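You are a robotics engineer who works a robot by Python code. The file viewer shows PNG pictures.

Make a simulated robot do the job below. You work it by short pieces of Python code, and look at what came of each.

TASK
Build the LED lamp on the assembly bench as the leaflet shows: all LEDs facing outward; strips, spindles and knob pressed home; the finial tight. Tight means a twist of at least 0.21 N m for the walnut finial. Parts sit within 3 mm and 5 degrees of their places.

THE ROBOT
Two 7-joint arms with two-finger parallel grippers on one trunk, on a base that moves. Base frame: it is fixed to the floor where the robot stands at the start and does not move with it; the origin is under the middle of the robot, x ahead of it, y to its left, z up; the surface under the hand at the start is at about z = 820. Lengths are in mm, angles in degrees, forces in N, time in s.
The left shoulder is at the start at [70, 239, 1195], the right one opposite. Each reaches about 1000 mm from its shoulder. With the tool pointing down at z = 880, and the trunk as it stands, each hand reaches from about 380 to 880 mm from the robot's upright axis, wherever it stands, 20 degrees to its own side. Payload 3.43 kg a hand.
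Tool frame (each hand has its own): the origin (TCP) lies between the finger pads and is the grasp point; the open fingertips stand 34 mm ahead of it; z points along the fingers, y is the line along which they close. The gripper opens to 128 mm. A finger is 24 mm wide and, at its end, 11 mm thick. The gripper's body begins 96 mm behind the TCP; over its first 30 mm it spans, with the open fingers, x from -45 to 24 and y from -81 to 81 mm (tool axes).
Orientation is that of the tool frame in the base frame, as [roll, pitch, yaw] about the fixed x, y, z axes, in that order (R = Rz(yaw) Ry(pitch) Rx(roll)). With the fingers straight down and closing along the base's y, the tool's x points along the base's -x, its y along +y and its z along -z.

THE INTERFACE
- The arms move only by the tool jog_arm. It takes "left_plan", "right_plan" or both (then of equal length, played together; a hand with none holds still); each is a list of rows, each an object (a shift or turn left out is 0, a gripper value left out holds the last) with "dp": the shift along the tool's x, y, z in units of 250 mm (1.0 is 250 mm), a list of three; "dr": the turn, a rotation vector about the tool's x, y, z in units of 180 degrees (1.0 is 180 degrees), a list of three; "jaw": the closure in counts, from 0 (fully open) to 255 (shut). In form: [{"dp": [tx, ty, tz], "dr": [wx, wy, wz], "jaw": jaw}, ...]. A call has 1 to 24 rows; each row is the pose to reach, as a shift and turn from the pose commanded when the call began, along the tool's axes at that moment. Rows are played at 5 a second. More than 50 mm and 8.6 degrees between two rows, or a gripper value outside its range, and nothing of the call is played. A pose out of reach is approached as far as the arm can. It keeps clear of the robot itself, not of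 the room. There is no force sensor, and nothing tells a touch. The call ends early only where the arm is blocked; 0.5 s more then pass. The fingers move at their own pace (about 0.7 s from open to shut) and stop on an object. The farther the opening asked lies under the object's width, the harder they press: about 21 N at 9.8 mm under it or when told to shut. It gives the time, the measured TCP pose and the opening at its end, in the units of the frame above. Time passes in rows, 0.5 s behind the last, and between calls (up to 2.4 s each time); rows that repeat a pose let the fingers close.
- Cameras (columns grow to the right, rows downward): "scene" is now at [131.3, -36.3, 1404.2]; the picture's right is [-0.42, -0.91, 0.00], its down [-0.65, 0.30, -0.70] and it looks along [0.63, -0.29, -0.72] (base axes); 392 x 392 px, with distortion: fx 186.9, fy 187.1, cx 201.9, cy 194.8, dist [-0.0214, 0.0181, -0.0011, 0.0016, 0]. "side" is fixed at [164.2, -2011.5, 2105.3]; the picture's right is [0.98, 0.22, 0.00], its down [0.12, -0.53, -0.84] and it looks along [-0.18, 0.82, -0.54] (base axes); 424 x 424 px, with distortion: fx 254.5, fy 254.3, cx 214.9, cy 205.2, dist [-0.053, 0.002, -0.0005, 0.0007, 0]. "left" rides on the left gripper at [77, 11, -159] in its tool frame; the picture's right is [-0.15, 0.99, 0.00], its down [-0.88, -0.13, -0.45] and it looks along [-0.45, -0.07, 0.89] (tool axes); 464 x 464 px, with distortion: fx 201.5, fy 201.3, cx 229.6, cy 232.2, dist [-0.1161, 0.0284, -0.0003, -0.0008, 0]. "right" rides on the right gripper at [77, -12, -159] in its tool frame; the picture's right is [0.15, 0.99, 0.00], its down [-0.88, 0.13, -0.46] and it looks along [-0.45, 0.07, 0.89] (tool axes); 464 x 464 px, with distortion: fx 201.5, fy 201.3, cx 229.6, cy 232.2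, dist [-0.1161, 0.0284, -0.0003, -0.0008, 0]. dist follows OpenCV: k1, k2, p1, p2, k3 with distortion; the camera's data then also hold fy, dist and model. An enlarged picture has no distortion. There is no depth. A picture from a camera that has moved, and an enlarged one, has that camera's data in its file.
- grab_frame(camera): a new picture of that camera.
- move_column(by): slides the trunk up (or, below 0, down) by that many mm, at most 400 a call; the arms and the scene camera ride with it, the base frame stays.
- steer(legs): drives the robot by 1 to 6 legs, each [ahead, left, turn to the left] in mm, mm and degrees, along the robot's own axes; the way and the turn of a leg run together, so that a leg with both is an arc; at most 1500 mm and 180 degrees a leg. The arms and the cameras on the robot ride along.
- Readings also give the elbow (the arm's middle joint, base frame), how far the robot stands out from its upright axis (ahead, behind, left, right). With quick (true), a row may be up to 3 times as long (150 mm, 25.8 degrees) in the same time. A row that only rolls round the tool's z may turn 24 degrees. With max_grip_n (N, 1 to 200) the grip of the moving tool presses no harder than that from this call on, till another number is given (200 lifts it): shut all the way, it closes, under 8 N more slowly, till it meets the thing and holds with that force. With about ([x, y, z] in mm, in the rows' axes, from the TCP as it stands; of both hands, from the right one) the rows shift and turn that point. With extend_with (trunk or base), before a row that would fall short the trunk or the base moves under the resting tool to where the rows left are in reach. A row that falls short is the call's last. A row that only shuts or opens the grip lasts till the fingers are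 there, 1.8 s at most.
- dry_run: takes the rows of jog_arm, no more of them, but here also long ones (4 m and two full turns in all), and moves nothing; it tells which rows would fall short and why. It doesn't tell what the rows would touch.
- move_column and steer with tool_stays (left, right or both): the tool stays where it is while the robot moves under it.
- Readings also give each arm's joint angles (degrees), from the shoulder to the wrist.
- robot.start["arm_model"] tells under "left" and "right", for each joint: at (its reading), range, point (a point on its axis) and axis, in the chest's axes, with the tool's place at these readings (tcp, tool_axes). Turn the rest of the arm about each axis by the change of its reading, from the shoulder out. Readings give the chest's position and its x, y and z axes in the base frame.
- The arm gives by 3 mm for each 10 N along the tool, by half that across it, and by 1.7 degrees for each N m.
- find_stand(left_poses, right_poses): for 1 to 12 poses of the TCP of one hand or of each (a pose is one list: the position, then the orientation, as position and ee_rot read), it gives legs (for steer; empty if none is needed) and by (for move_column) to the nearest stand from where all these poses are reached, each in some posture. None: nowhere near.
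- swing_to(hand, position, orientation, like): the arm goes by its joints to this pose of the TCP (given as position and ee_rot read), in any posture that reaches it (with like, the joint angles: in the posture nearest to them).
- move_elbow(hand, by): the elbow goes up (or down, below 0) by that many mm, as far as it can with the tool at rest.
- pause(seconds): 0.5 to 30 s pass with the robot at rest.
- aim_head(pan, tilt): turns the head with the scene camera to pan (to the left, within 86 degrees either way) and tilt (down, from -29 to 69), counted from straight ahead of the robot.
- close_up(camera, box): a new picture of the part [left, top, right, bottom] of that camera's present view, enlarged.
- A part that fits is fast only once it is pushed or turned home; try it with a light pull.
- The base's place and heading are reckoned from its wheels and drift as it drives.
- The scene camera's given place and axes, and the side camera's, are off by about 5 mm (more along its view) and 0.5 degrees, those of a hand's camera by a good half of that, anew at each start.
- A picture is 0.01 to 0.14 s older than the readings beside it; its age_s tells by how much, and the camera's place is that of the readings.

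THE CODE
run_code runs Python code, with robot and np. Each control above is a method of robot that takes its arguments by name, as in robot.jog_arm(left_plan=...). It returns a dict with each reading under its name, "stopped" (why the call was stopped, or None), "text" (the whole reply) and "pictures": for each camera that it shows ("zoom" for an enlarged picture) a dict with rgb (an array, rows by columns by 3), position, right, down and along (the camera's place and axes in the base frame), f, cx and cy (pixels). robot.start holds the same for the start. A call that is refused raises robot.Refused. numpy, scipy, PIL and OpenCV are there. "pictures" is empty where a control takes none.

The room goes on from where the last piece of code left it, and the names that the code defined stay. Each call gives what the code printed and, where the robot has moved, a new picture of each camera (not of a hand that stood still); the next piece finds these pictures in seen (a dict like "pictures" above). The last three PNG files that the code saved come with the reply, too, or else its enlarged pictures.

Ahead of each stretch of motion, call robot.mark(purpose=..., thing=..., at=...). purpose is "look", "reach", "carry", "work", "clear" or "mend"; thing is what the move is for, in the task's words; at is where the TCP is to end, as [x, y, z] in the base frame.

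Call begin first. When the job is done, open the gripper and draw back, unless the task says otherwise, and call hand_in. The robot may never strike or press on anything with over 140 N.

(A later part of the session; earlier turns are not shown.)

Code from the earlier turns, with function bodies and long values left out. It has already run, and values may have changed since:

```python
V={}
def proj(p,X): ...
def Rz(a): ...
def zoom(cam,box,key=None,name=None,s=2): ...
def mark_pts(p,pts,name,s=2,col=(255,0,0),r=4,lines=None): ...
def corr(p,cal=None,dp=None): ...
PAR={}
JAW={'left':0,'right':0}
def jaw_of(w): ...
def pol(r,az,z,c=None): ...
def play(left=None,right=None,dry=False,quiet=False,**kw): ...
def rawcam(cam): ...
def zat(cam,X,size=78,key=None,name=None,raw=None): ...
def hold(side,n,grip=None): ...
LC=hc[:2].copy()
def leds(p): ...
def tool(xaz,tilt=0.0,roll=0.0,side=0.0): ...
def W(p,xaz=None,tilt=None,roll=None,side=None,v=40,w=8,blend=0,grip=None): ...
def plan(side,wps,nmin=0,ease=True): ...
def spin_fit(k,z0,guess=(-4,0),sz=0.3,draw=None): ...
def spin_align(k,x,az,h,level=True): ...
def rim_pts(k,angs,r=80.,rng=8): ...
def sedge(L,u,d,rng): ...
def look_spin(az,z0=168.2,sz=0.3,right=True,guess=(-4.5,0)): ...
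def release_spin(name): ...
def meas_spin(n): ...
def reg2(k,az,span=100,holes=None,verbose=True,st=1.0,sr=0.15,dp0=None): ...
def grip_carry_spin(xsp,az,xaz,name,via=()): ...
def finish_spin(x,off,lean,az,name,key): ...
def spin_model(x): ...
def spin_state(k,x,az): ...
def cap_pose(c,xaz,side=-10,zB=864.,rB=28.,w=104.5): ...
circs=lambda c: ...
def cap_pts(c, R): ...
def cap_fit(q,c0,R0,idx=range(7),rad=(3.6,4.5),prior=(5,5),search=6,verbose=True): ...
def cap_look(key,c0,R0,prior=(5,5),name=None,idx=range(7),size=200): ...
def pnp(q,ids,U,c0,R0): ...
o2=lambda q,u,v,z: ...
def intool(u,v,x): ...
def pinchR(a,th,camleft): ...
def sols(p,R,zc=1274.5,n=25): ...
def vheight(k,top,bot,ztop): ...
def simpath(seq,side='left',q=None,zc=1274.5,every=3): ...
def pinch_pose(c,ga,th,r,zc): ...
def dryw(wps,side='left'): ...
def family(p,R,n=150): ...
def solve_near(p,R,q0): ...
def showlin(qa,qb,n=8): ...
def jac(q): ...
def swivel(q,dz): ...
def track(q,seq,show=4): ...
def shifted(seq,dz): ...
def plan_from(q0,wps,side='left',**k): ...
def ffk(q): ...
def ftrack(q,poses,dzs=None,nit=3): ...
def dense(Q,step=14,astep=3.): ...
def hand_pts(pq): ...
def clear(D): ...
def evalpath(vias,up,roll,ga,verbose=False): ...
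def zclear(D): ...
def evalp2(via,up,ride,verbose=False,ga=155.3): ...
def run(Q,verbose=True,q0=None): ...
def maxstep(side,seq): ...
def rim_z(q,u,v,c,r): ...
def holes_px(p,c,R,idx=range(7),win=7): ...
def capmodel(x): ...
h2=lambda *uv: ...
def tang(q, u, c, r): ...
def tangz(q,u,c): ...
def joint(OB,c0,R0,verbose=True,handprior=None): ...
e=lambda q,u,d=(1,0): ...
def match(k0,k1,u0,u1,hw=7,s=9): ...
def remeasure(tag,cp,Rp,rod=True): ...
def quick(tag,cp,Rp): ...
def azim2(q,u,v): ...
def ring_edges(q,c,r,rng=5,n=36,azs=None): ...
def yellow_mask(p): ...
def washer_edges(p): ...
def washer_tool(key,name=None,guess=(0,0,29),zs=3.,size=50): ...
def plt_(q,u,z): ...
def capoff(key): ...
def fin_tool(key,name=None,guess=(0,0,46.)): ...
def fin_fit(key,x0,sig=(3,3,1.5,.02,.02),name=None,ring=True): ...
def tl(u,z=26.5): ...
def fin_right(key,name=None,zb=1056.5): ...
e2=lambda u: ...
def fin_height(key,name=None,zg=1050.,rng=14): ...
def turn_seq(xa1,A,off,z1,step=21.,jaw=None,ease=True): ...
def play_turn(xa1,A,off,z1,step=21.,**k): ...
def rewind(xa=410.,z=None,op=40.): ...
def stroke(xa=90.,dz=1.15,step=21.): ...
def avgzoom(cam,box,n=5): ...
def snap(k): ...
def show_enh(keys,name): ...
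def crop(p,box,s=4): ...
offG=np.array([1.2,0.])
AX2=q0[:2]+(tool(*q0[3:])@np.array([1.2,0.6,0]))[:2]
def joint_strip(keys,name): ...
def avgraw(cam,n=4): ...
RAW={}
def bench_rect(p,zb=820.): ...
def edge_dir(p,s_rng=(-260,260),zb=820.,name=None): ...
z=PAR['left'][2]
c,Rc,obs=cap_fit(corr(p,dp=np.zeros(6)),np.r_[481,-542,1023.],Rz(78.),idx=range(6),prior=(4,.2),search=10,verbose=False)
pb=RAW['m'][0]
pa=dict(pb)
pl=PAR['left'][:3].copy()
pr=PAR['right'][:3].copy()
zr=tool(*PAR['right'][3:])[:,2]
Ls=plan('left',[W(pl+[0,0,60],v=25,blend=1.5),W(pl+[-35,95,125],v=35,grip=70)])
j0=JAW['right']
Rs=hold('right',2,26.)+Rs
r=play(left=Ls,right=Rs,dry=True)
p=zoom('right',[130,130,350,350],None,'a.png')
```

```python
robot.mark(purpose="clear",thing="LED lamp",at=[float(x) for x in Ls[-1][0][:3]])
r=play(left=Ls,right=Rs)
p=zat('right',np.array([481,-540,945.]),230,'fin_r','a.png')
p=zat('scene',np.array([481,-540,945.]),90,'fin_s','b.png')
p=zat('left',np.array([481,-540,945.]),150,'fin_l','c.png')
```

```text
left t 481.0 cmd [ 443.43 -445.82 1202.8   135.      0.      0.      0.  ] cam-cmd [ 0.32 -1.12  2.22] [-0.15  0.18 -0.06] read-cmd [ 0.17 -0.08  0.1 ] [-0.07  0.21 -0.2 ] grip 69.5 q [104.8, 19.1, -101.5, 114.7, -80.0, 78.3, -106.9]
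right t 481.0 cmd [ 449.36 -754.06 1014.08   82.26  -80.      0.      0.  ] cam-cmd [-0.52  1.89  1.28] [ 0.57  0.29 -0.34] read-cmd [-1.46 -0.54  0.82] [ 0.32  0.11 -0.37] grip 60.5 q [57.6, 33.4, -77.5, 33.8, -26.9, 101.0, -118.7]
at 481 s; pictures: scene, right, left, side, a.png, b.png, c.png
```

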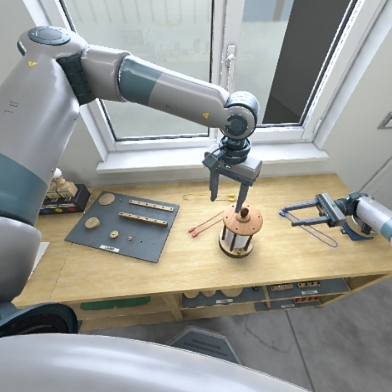

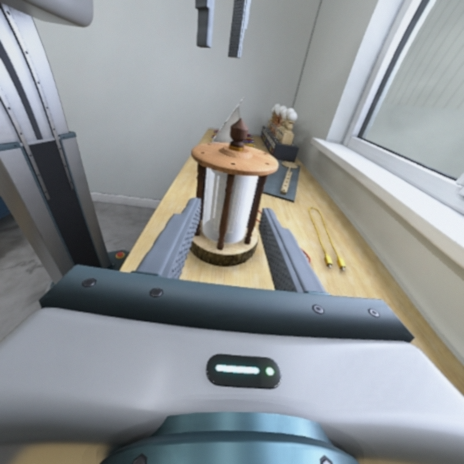

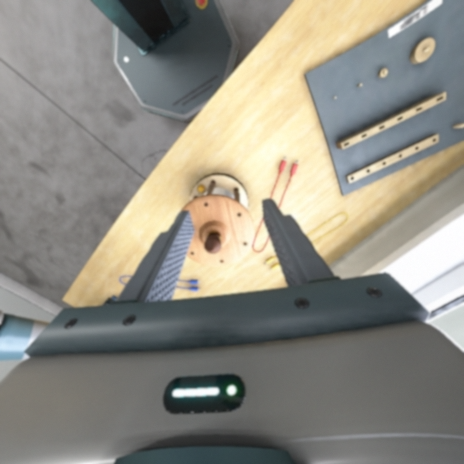

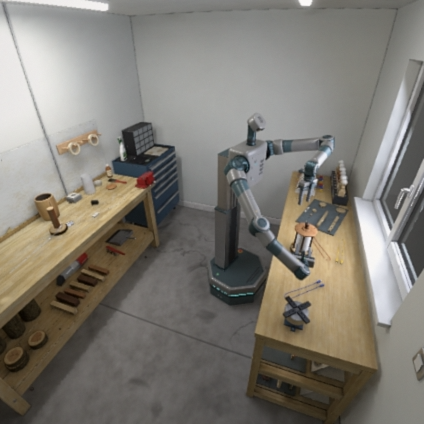

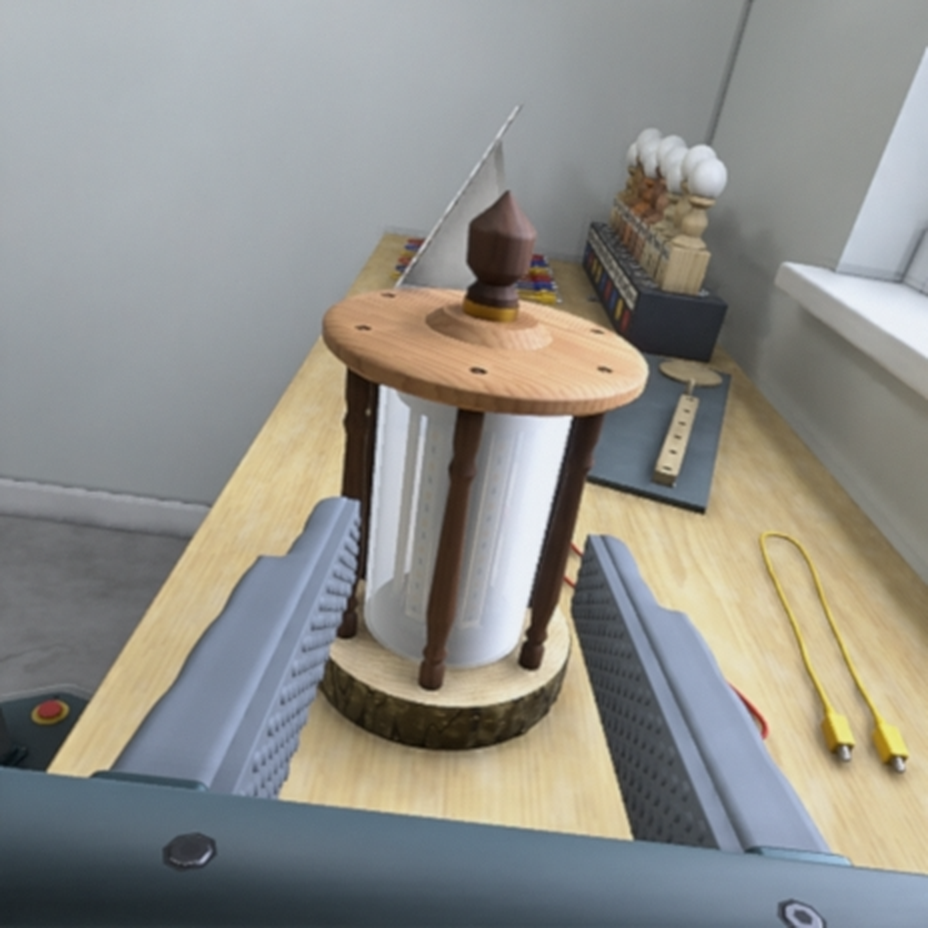

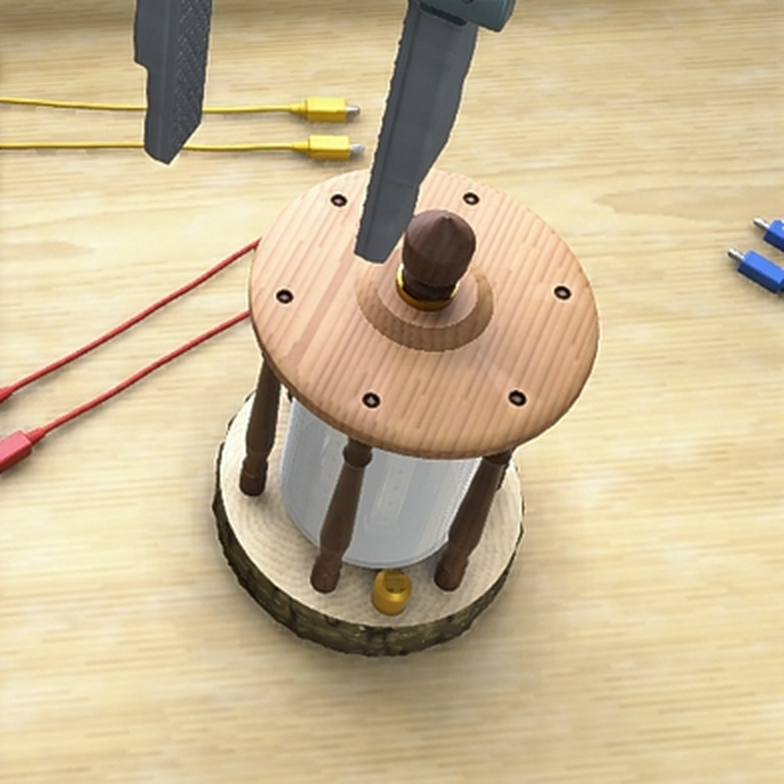

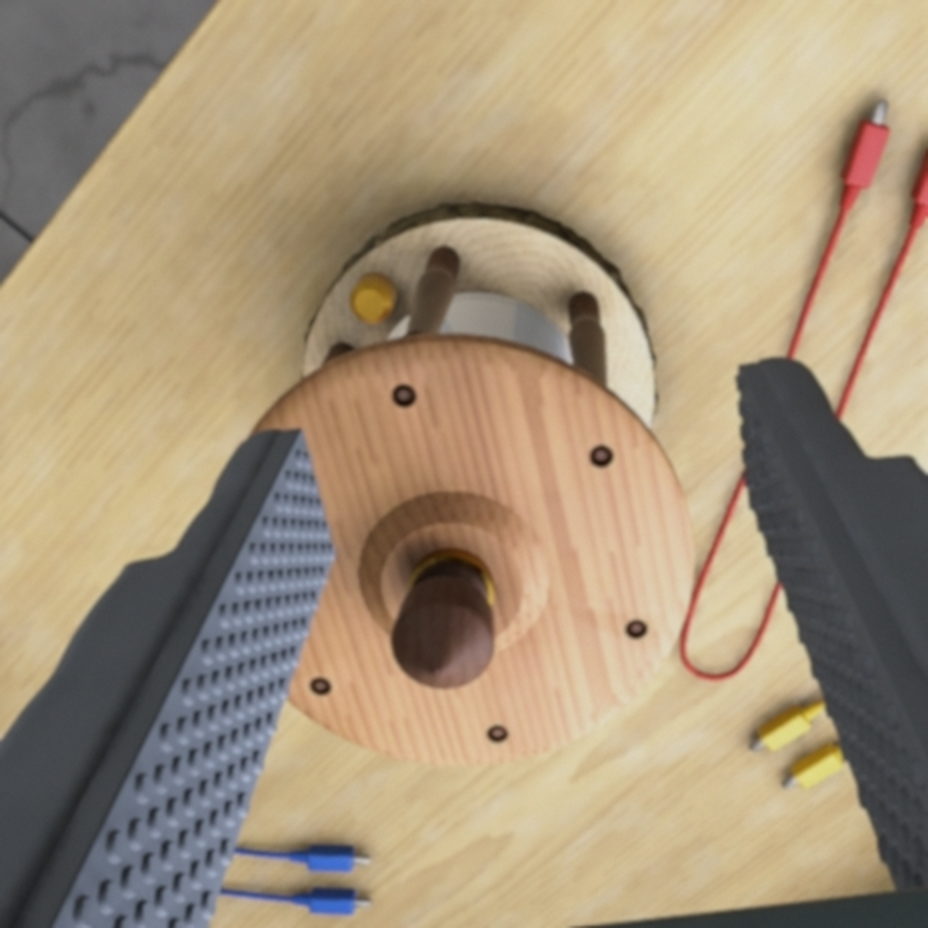

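```python
p=V['fin_l']; q=corr(p,dp=np.zeros(6))
c,Rc,obs=cap_fit(q,np.r_[481.4,-540.5,1022.8],Rz(78.2),idx=range(6),prior=(4,.2),search=10,verbose=True)
print(c,np.degrees(np.arctan2(Rc[1,0],Rc[0,0])))
H=np.array(cap_pts(c,Rc))[:6]; print(np.round(H,1))
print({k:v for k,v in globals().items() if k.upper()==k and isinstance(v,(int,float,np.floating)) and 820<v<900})
def overlay(p,name):
    q=corr(p,dp=np.zeros(6))
    c2,R2,_=cap_fit(q,c,Rc,idx=range(6),prior=(3,.2),search=8,verbose=False); H=np.array(cap_pts(c2,R2))[:6]
    pts=[np.r_[h[:2],z] for h in H for z in np.arange(h[2],845,-14.)]
    mark_pts(p,proj(q,pts),name)
overlay(zat('right',np.array([481,-540,945.]),150),'a.png')
overlay(V['fin_s'],'b.png')
p=zoom('left',[290,0,464,200],None,'c.png')
```

```text
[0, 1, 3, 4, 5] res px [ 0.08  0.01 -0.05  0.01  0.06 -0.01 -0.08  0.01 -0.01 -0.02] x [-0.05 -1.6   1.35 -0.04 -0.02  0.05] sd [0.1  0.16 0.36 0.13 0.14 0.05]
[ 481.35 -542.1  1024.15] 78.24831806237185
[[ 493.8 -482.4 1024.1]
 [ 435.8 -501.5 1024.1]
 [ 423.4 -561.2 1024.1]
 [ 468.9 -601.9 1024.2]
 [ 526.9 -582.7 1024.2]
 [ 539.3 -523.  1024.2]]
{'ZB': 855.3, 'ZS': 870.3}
at 481 s; pictures: a.png, b.png, c.png
```

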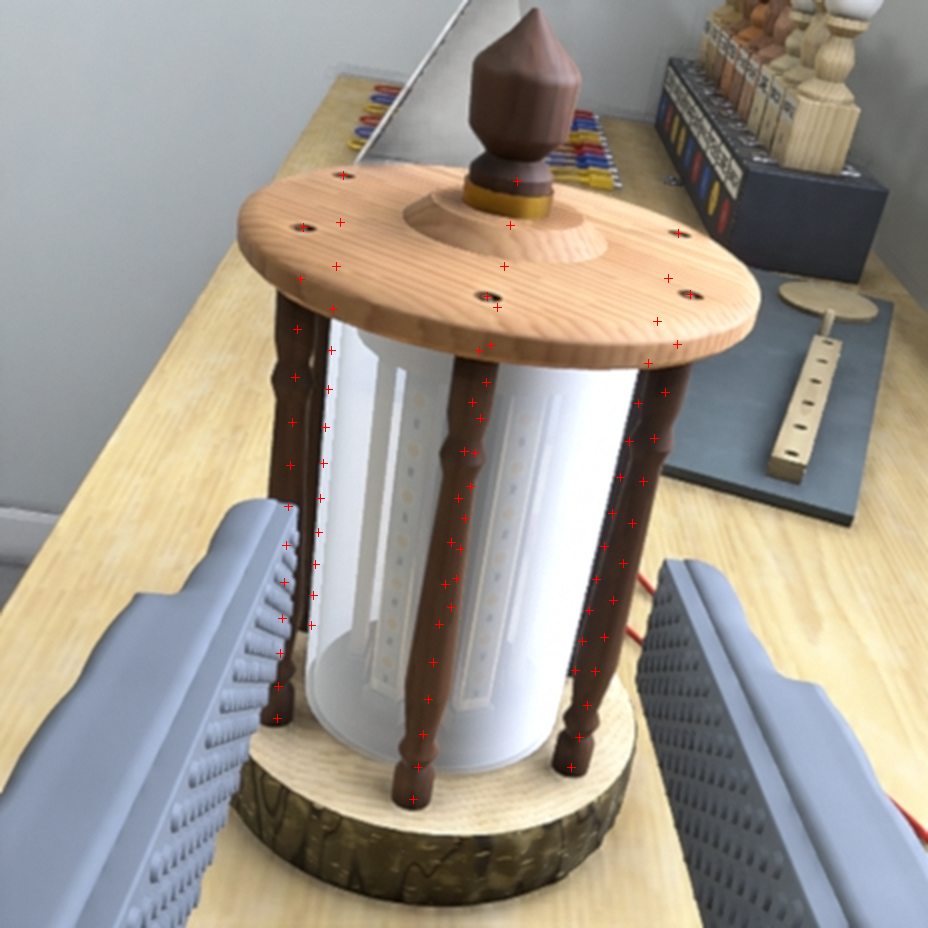

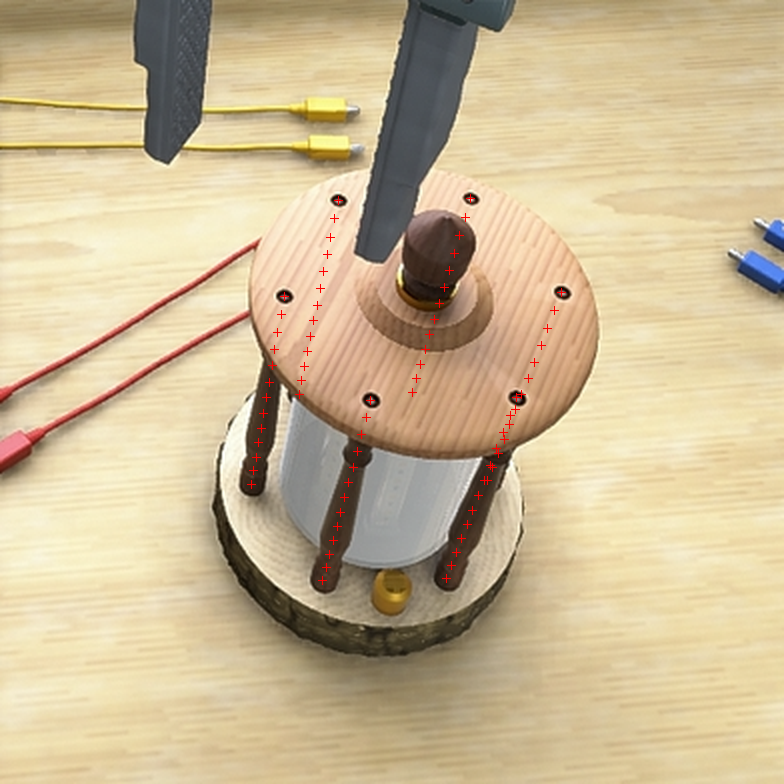

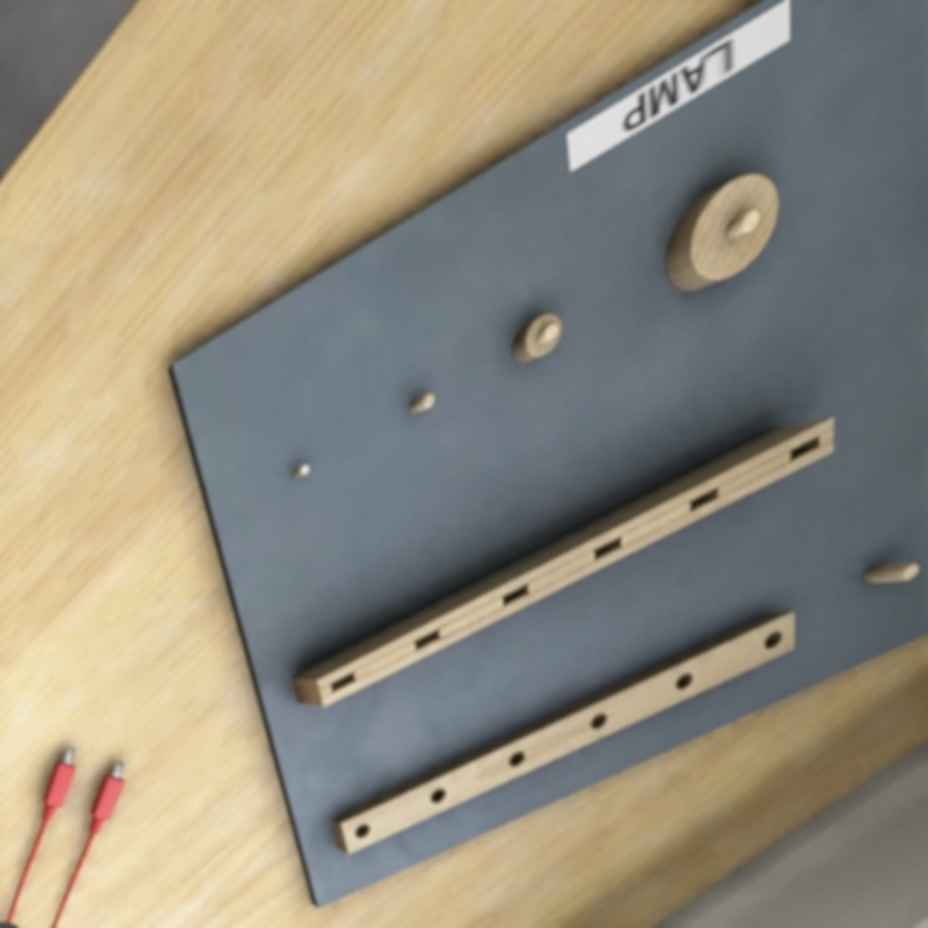

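```python
import os,glob
print(list(V.keys())[:60])
print(sorted(f for f in glob.glob('*.png') if not f[0].isdigit())[:100])
```

```text
['s1_matL', 's1_matR', 'l0_mat', 'l0_mid', 'r0_mat', 'r0_base', 'l0_base', 'side0', 's2_base', 's2_matR', 's2_matL', 'side0_mat', 's2_cap', 'l0_cap', 'l1_base', 'l1_mat', 'r1_base', 's3_base', 'l1_cap', 'l1_rack', 'l1_fA', 'l1_fB', 'r1_fA', 'r1_fB', 'l2_knob', 'r2_base', 'r2_mat', 'l2_cap', 'l2_sp', 'r2_cap', 'l3_knob', 'r3_knob', 'l4_knob', 'r4_knob', 'l5', 'r5', 's5', 'l6', 'r6', 'l7', 'r7', 's7', 'l8', 'r8', 'l9', 'r9', 'r_sill', 's_sill', 'l10', 'r10', 'l10_sp', 'l10_w', 'l10_cap', 'l11', 'r11', 's11', 'r12', 'r13', 'l13', 'l14']
['a.png', 'b.png', 'c.png', 'f_a.png', 'hp_g.png', 'hp_h.png', 'hp_i.png', 'hp_j.png', 'hp_k.png', 'hp_l.png', 'hp_m.png', 'hp_n.png']
at 481 s; pictures: none, as the robot has not moved
```

```python
fs=sorted([f for f in glob.glob('*_zoom.png')],key=lambda s:int(s.split('_')[0])); print(os.getcwd(),len(fs),fs[:30])
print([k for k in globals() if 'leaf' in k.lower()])
raw=rawcam('scene'); print(proj(corr(raw),[[330,250,900],[400,300,900]]))
p=zoom('scene',[0,170,110,280],None,'a.png')
```

```text
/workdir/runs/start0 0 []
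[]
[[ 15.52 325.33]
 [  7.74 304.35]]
at 481 s; pictures: a.png
```

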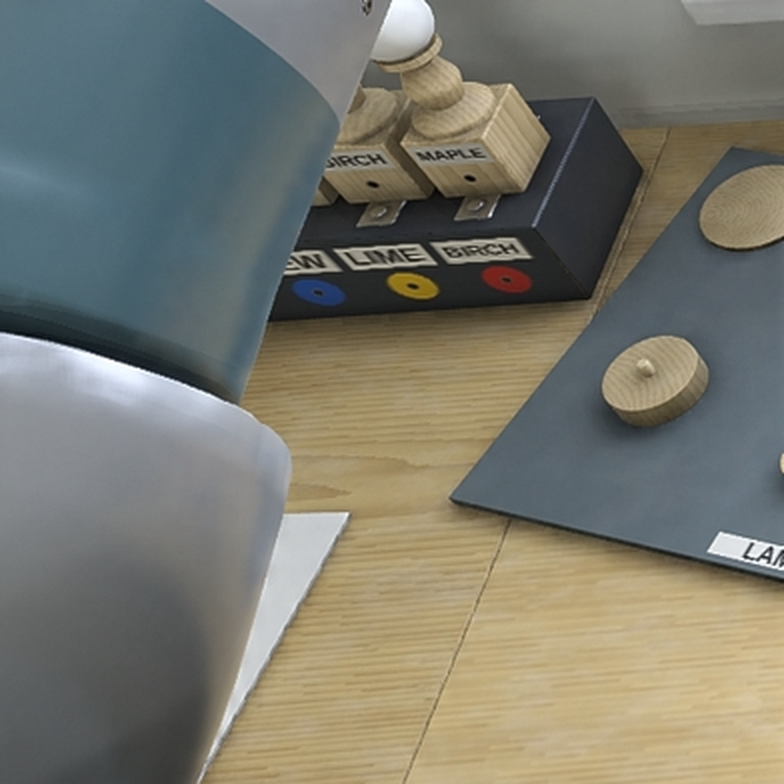

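Request:
hand_in()

```text
Handed in.
```

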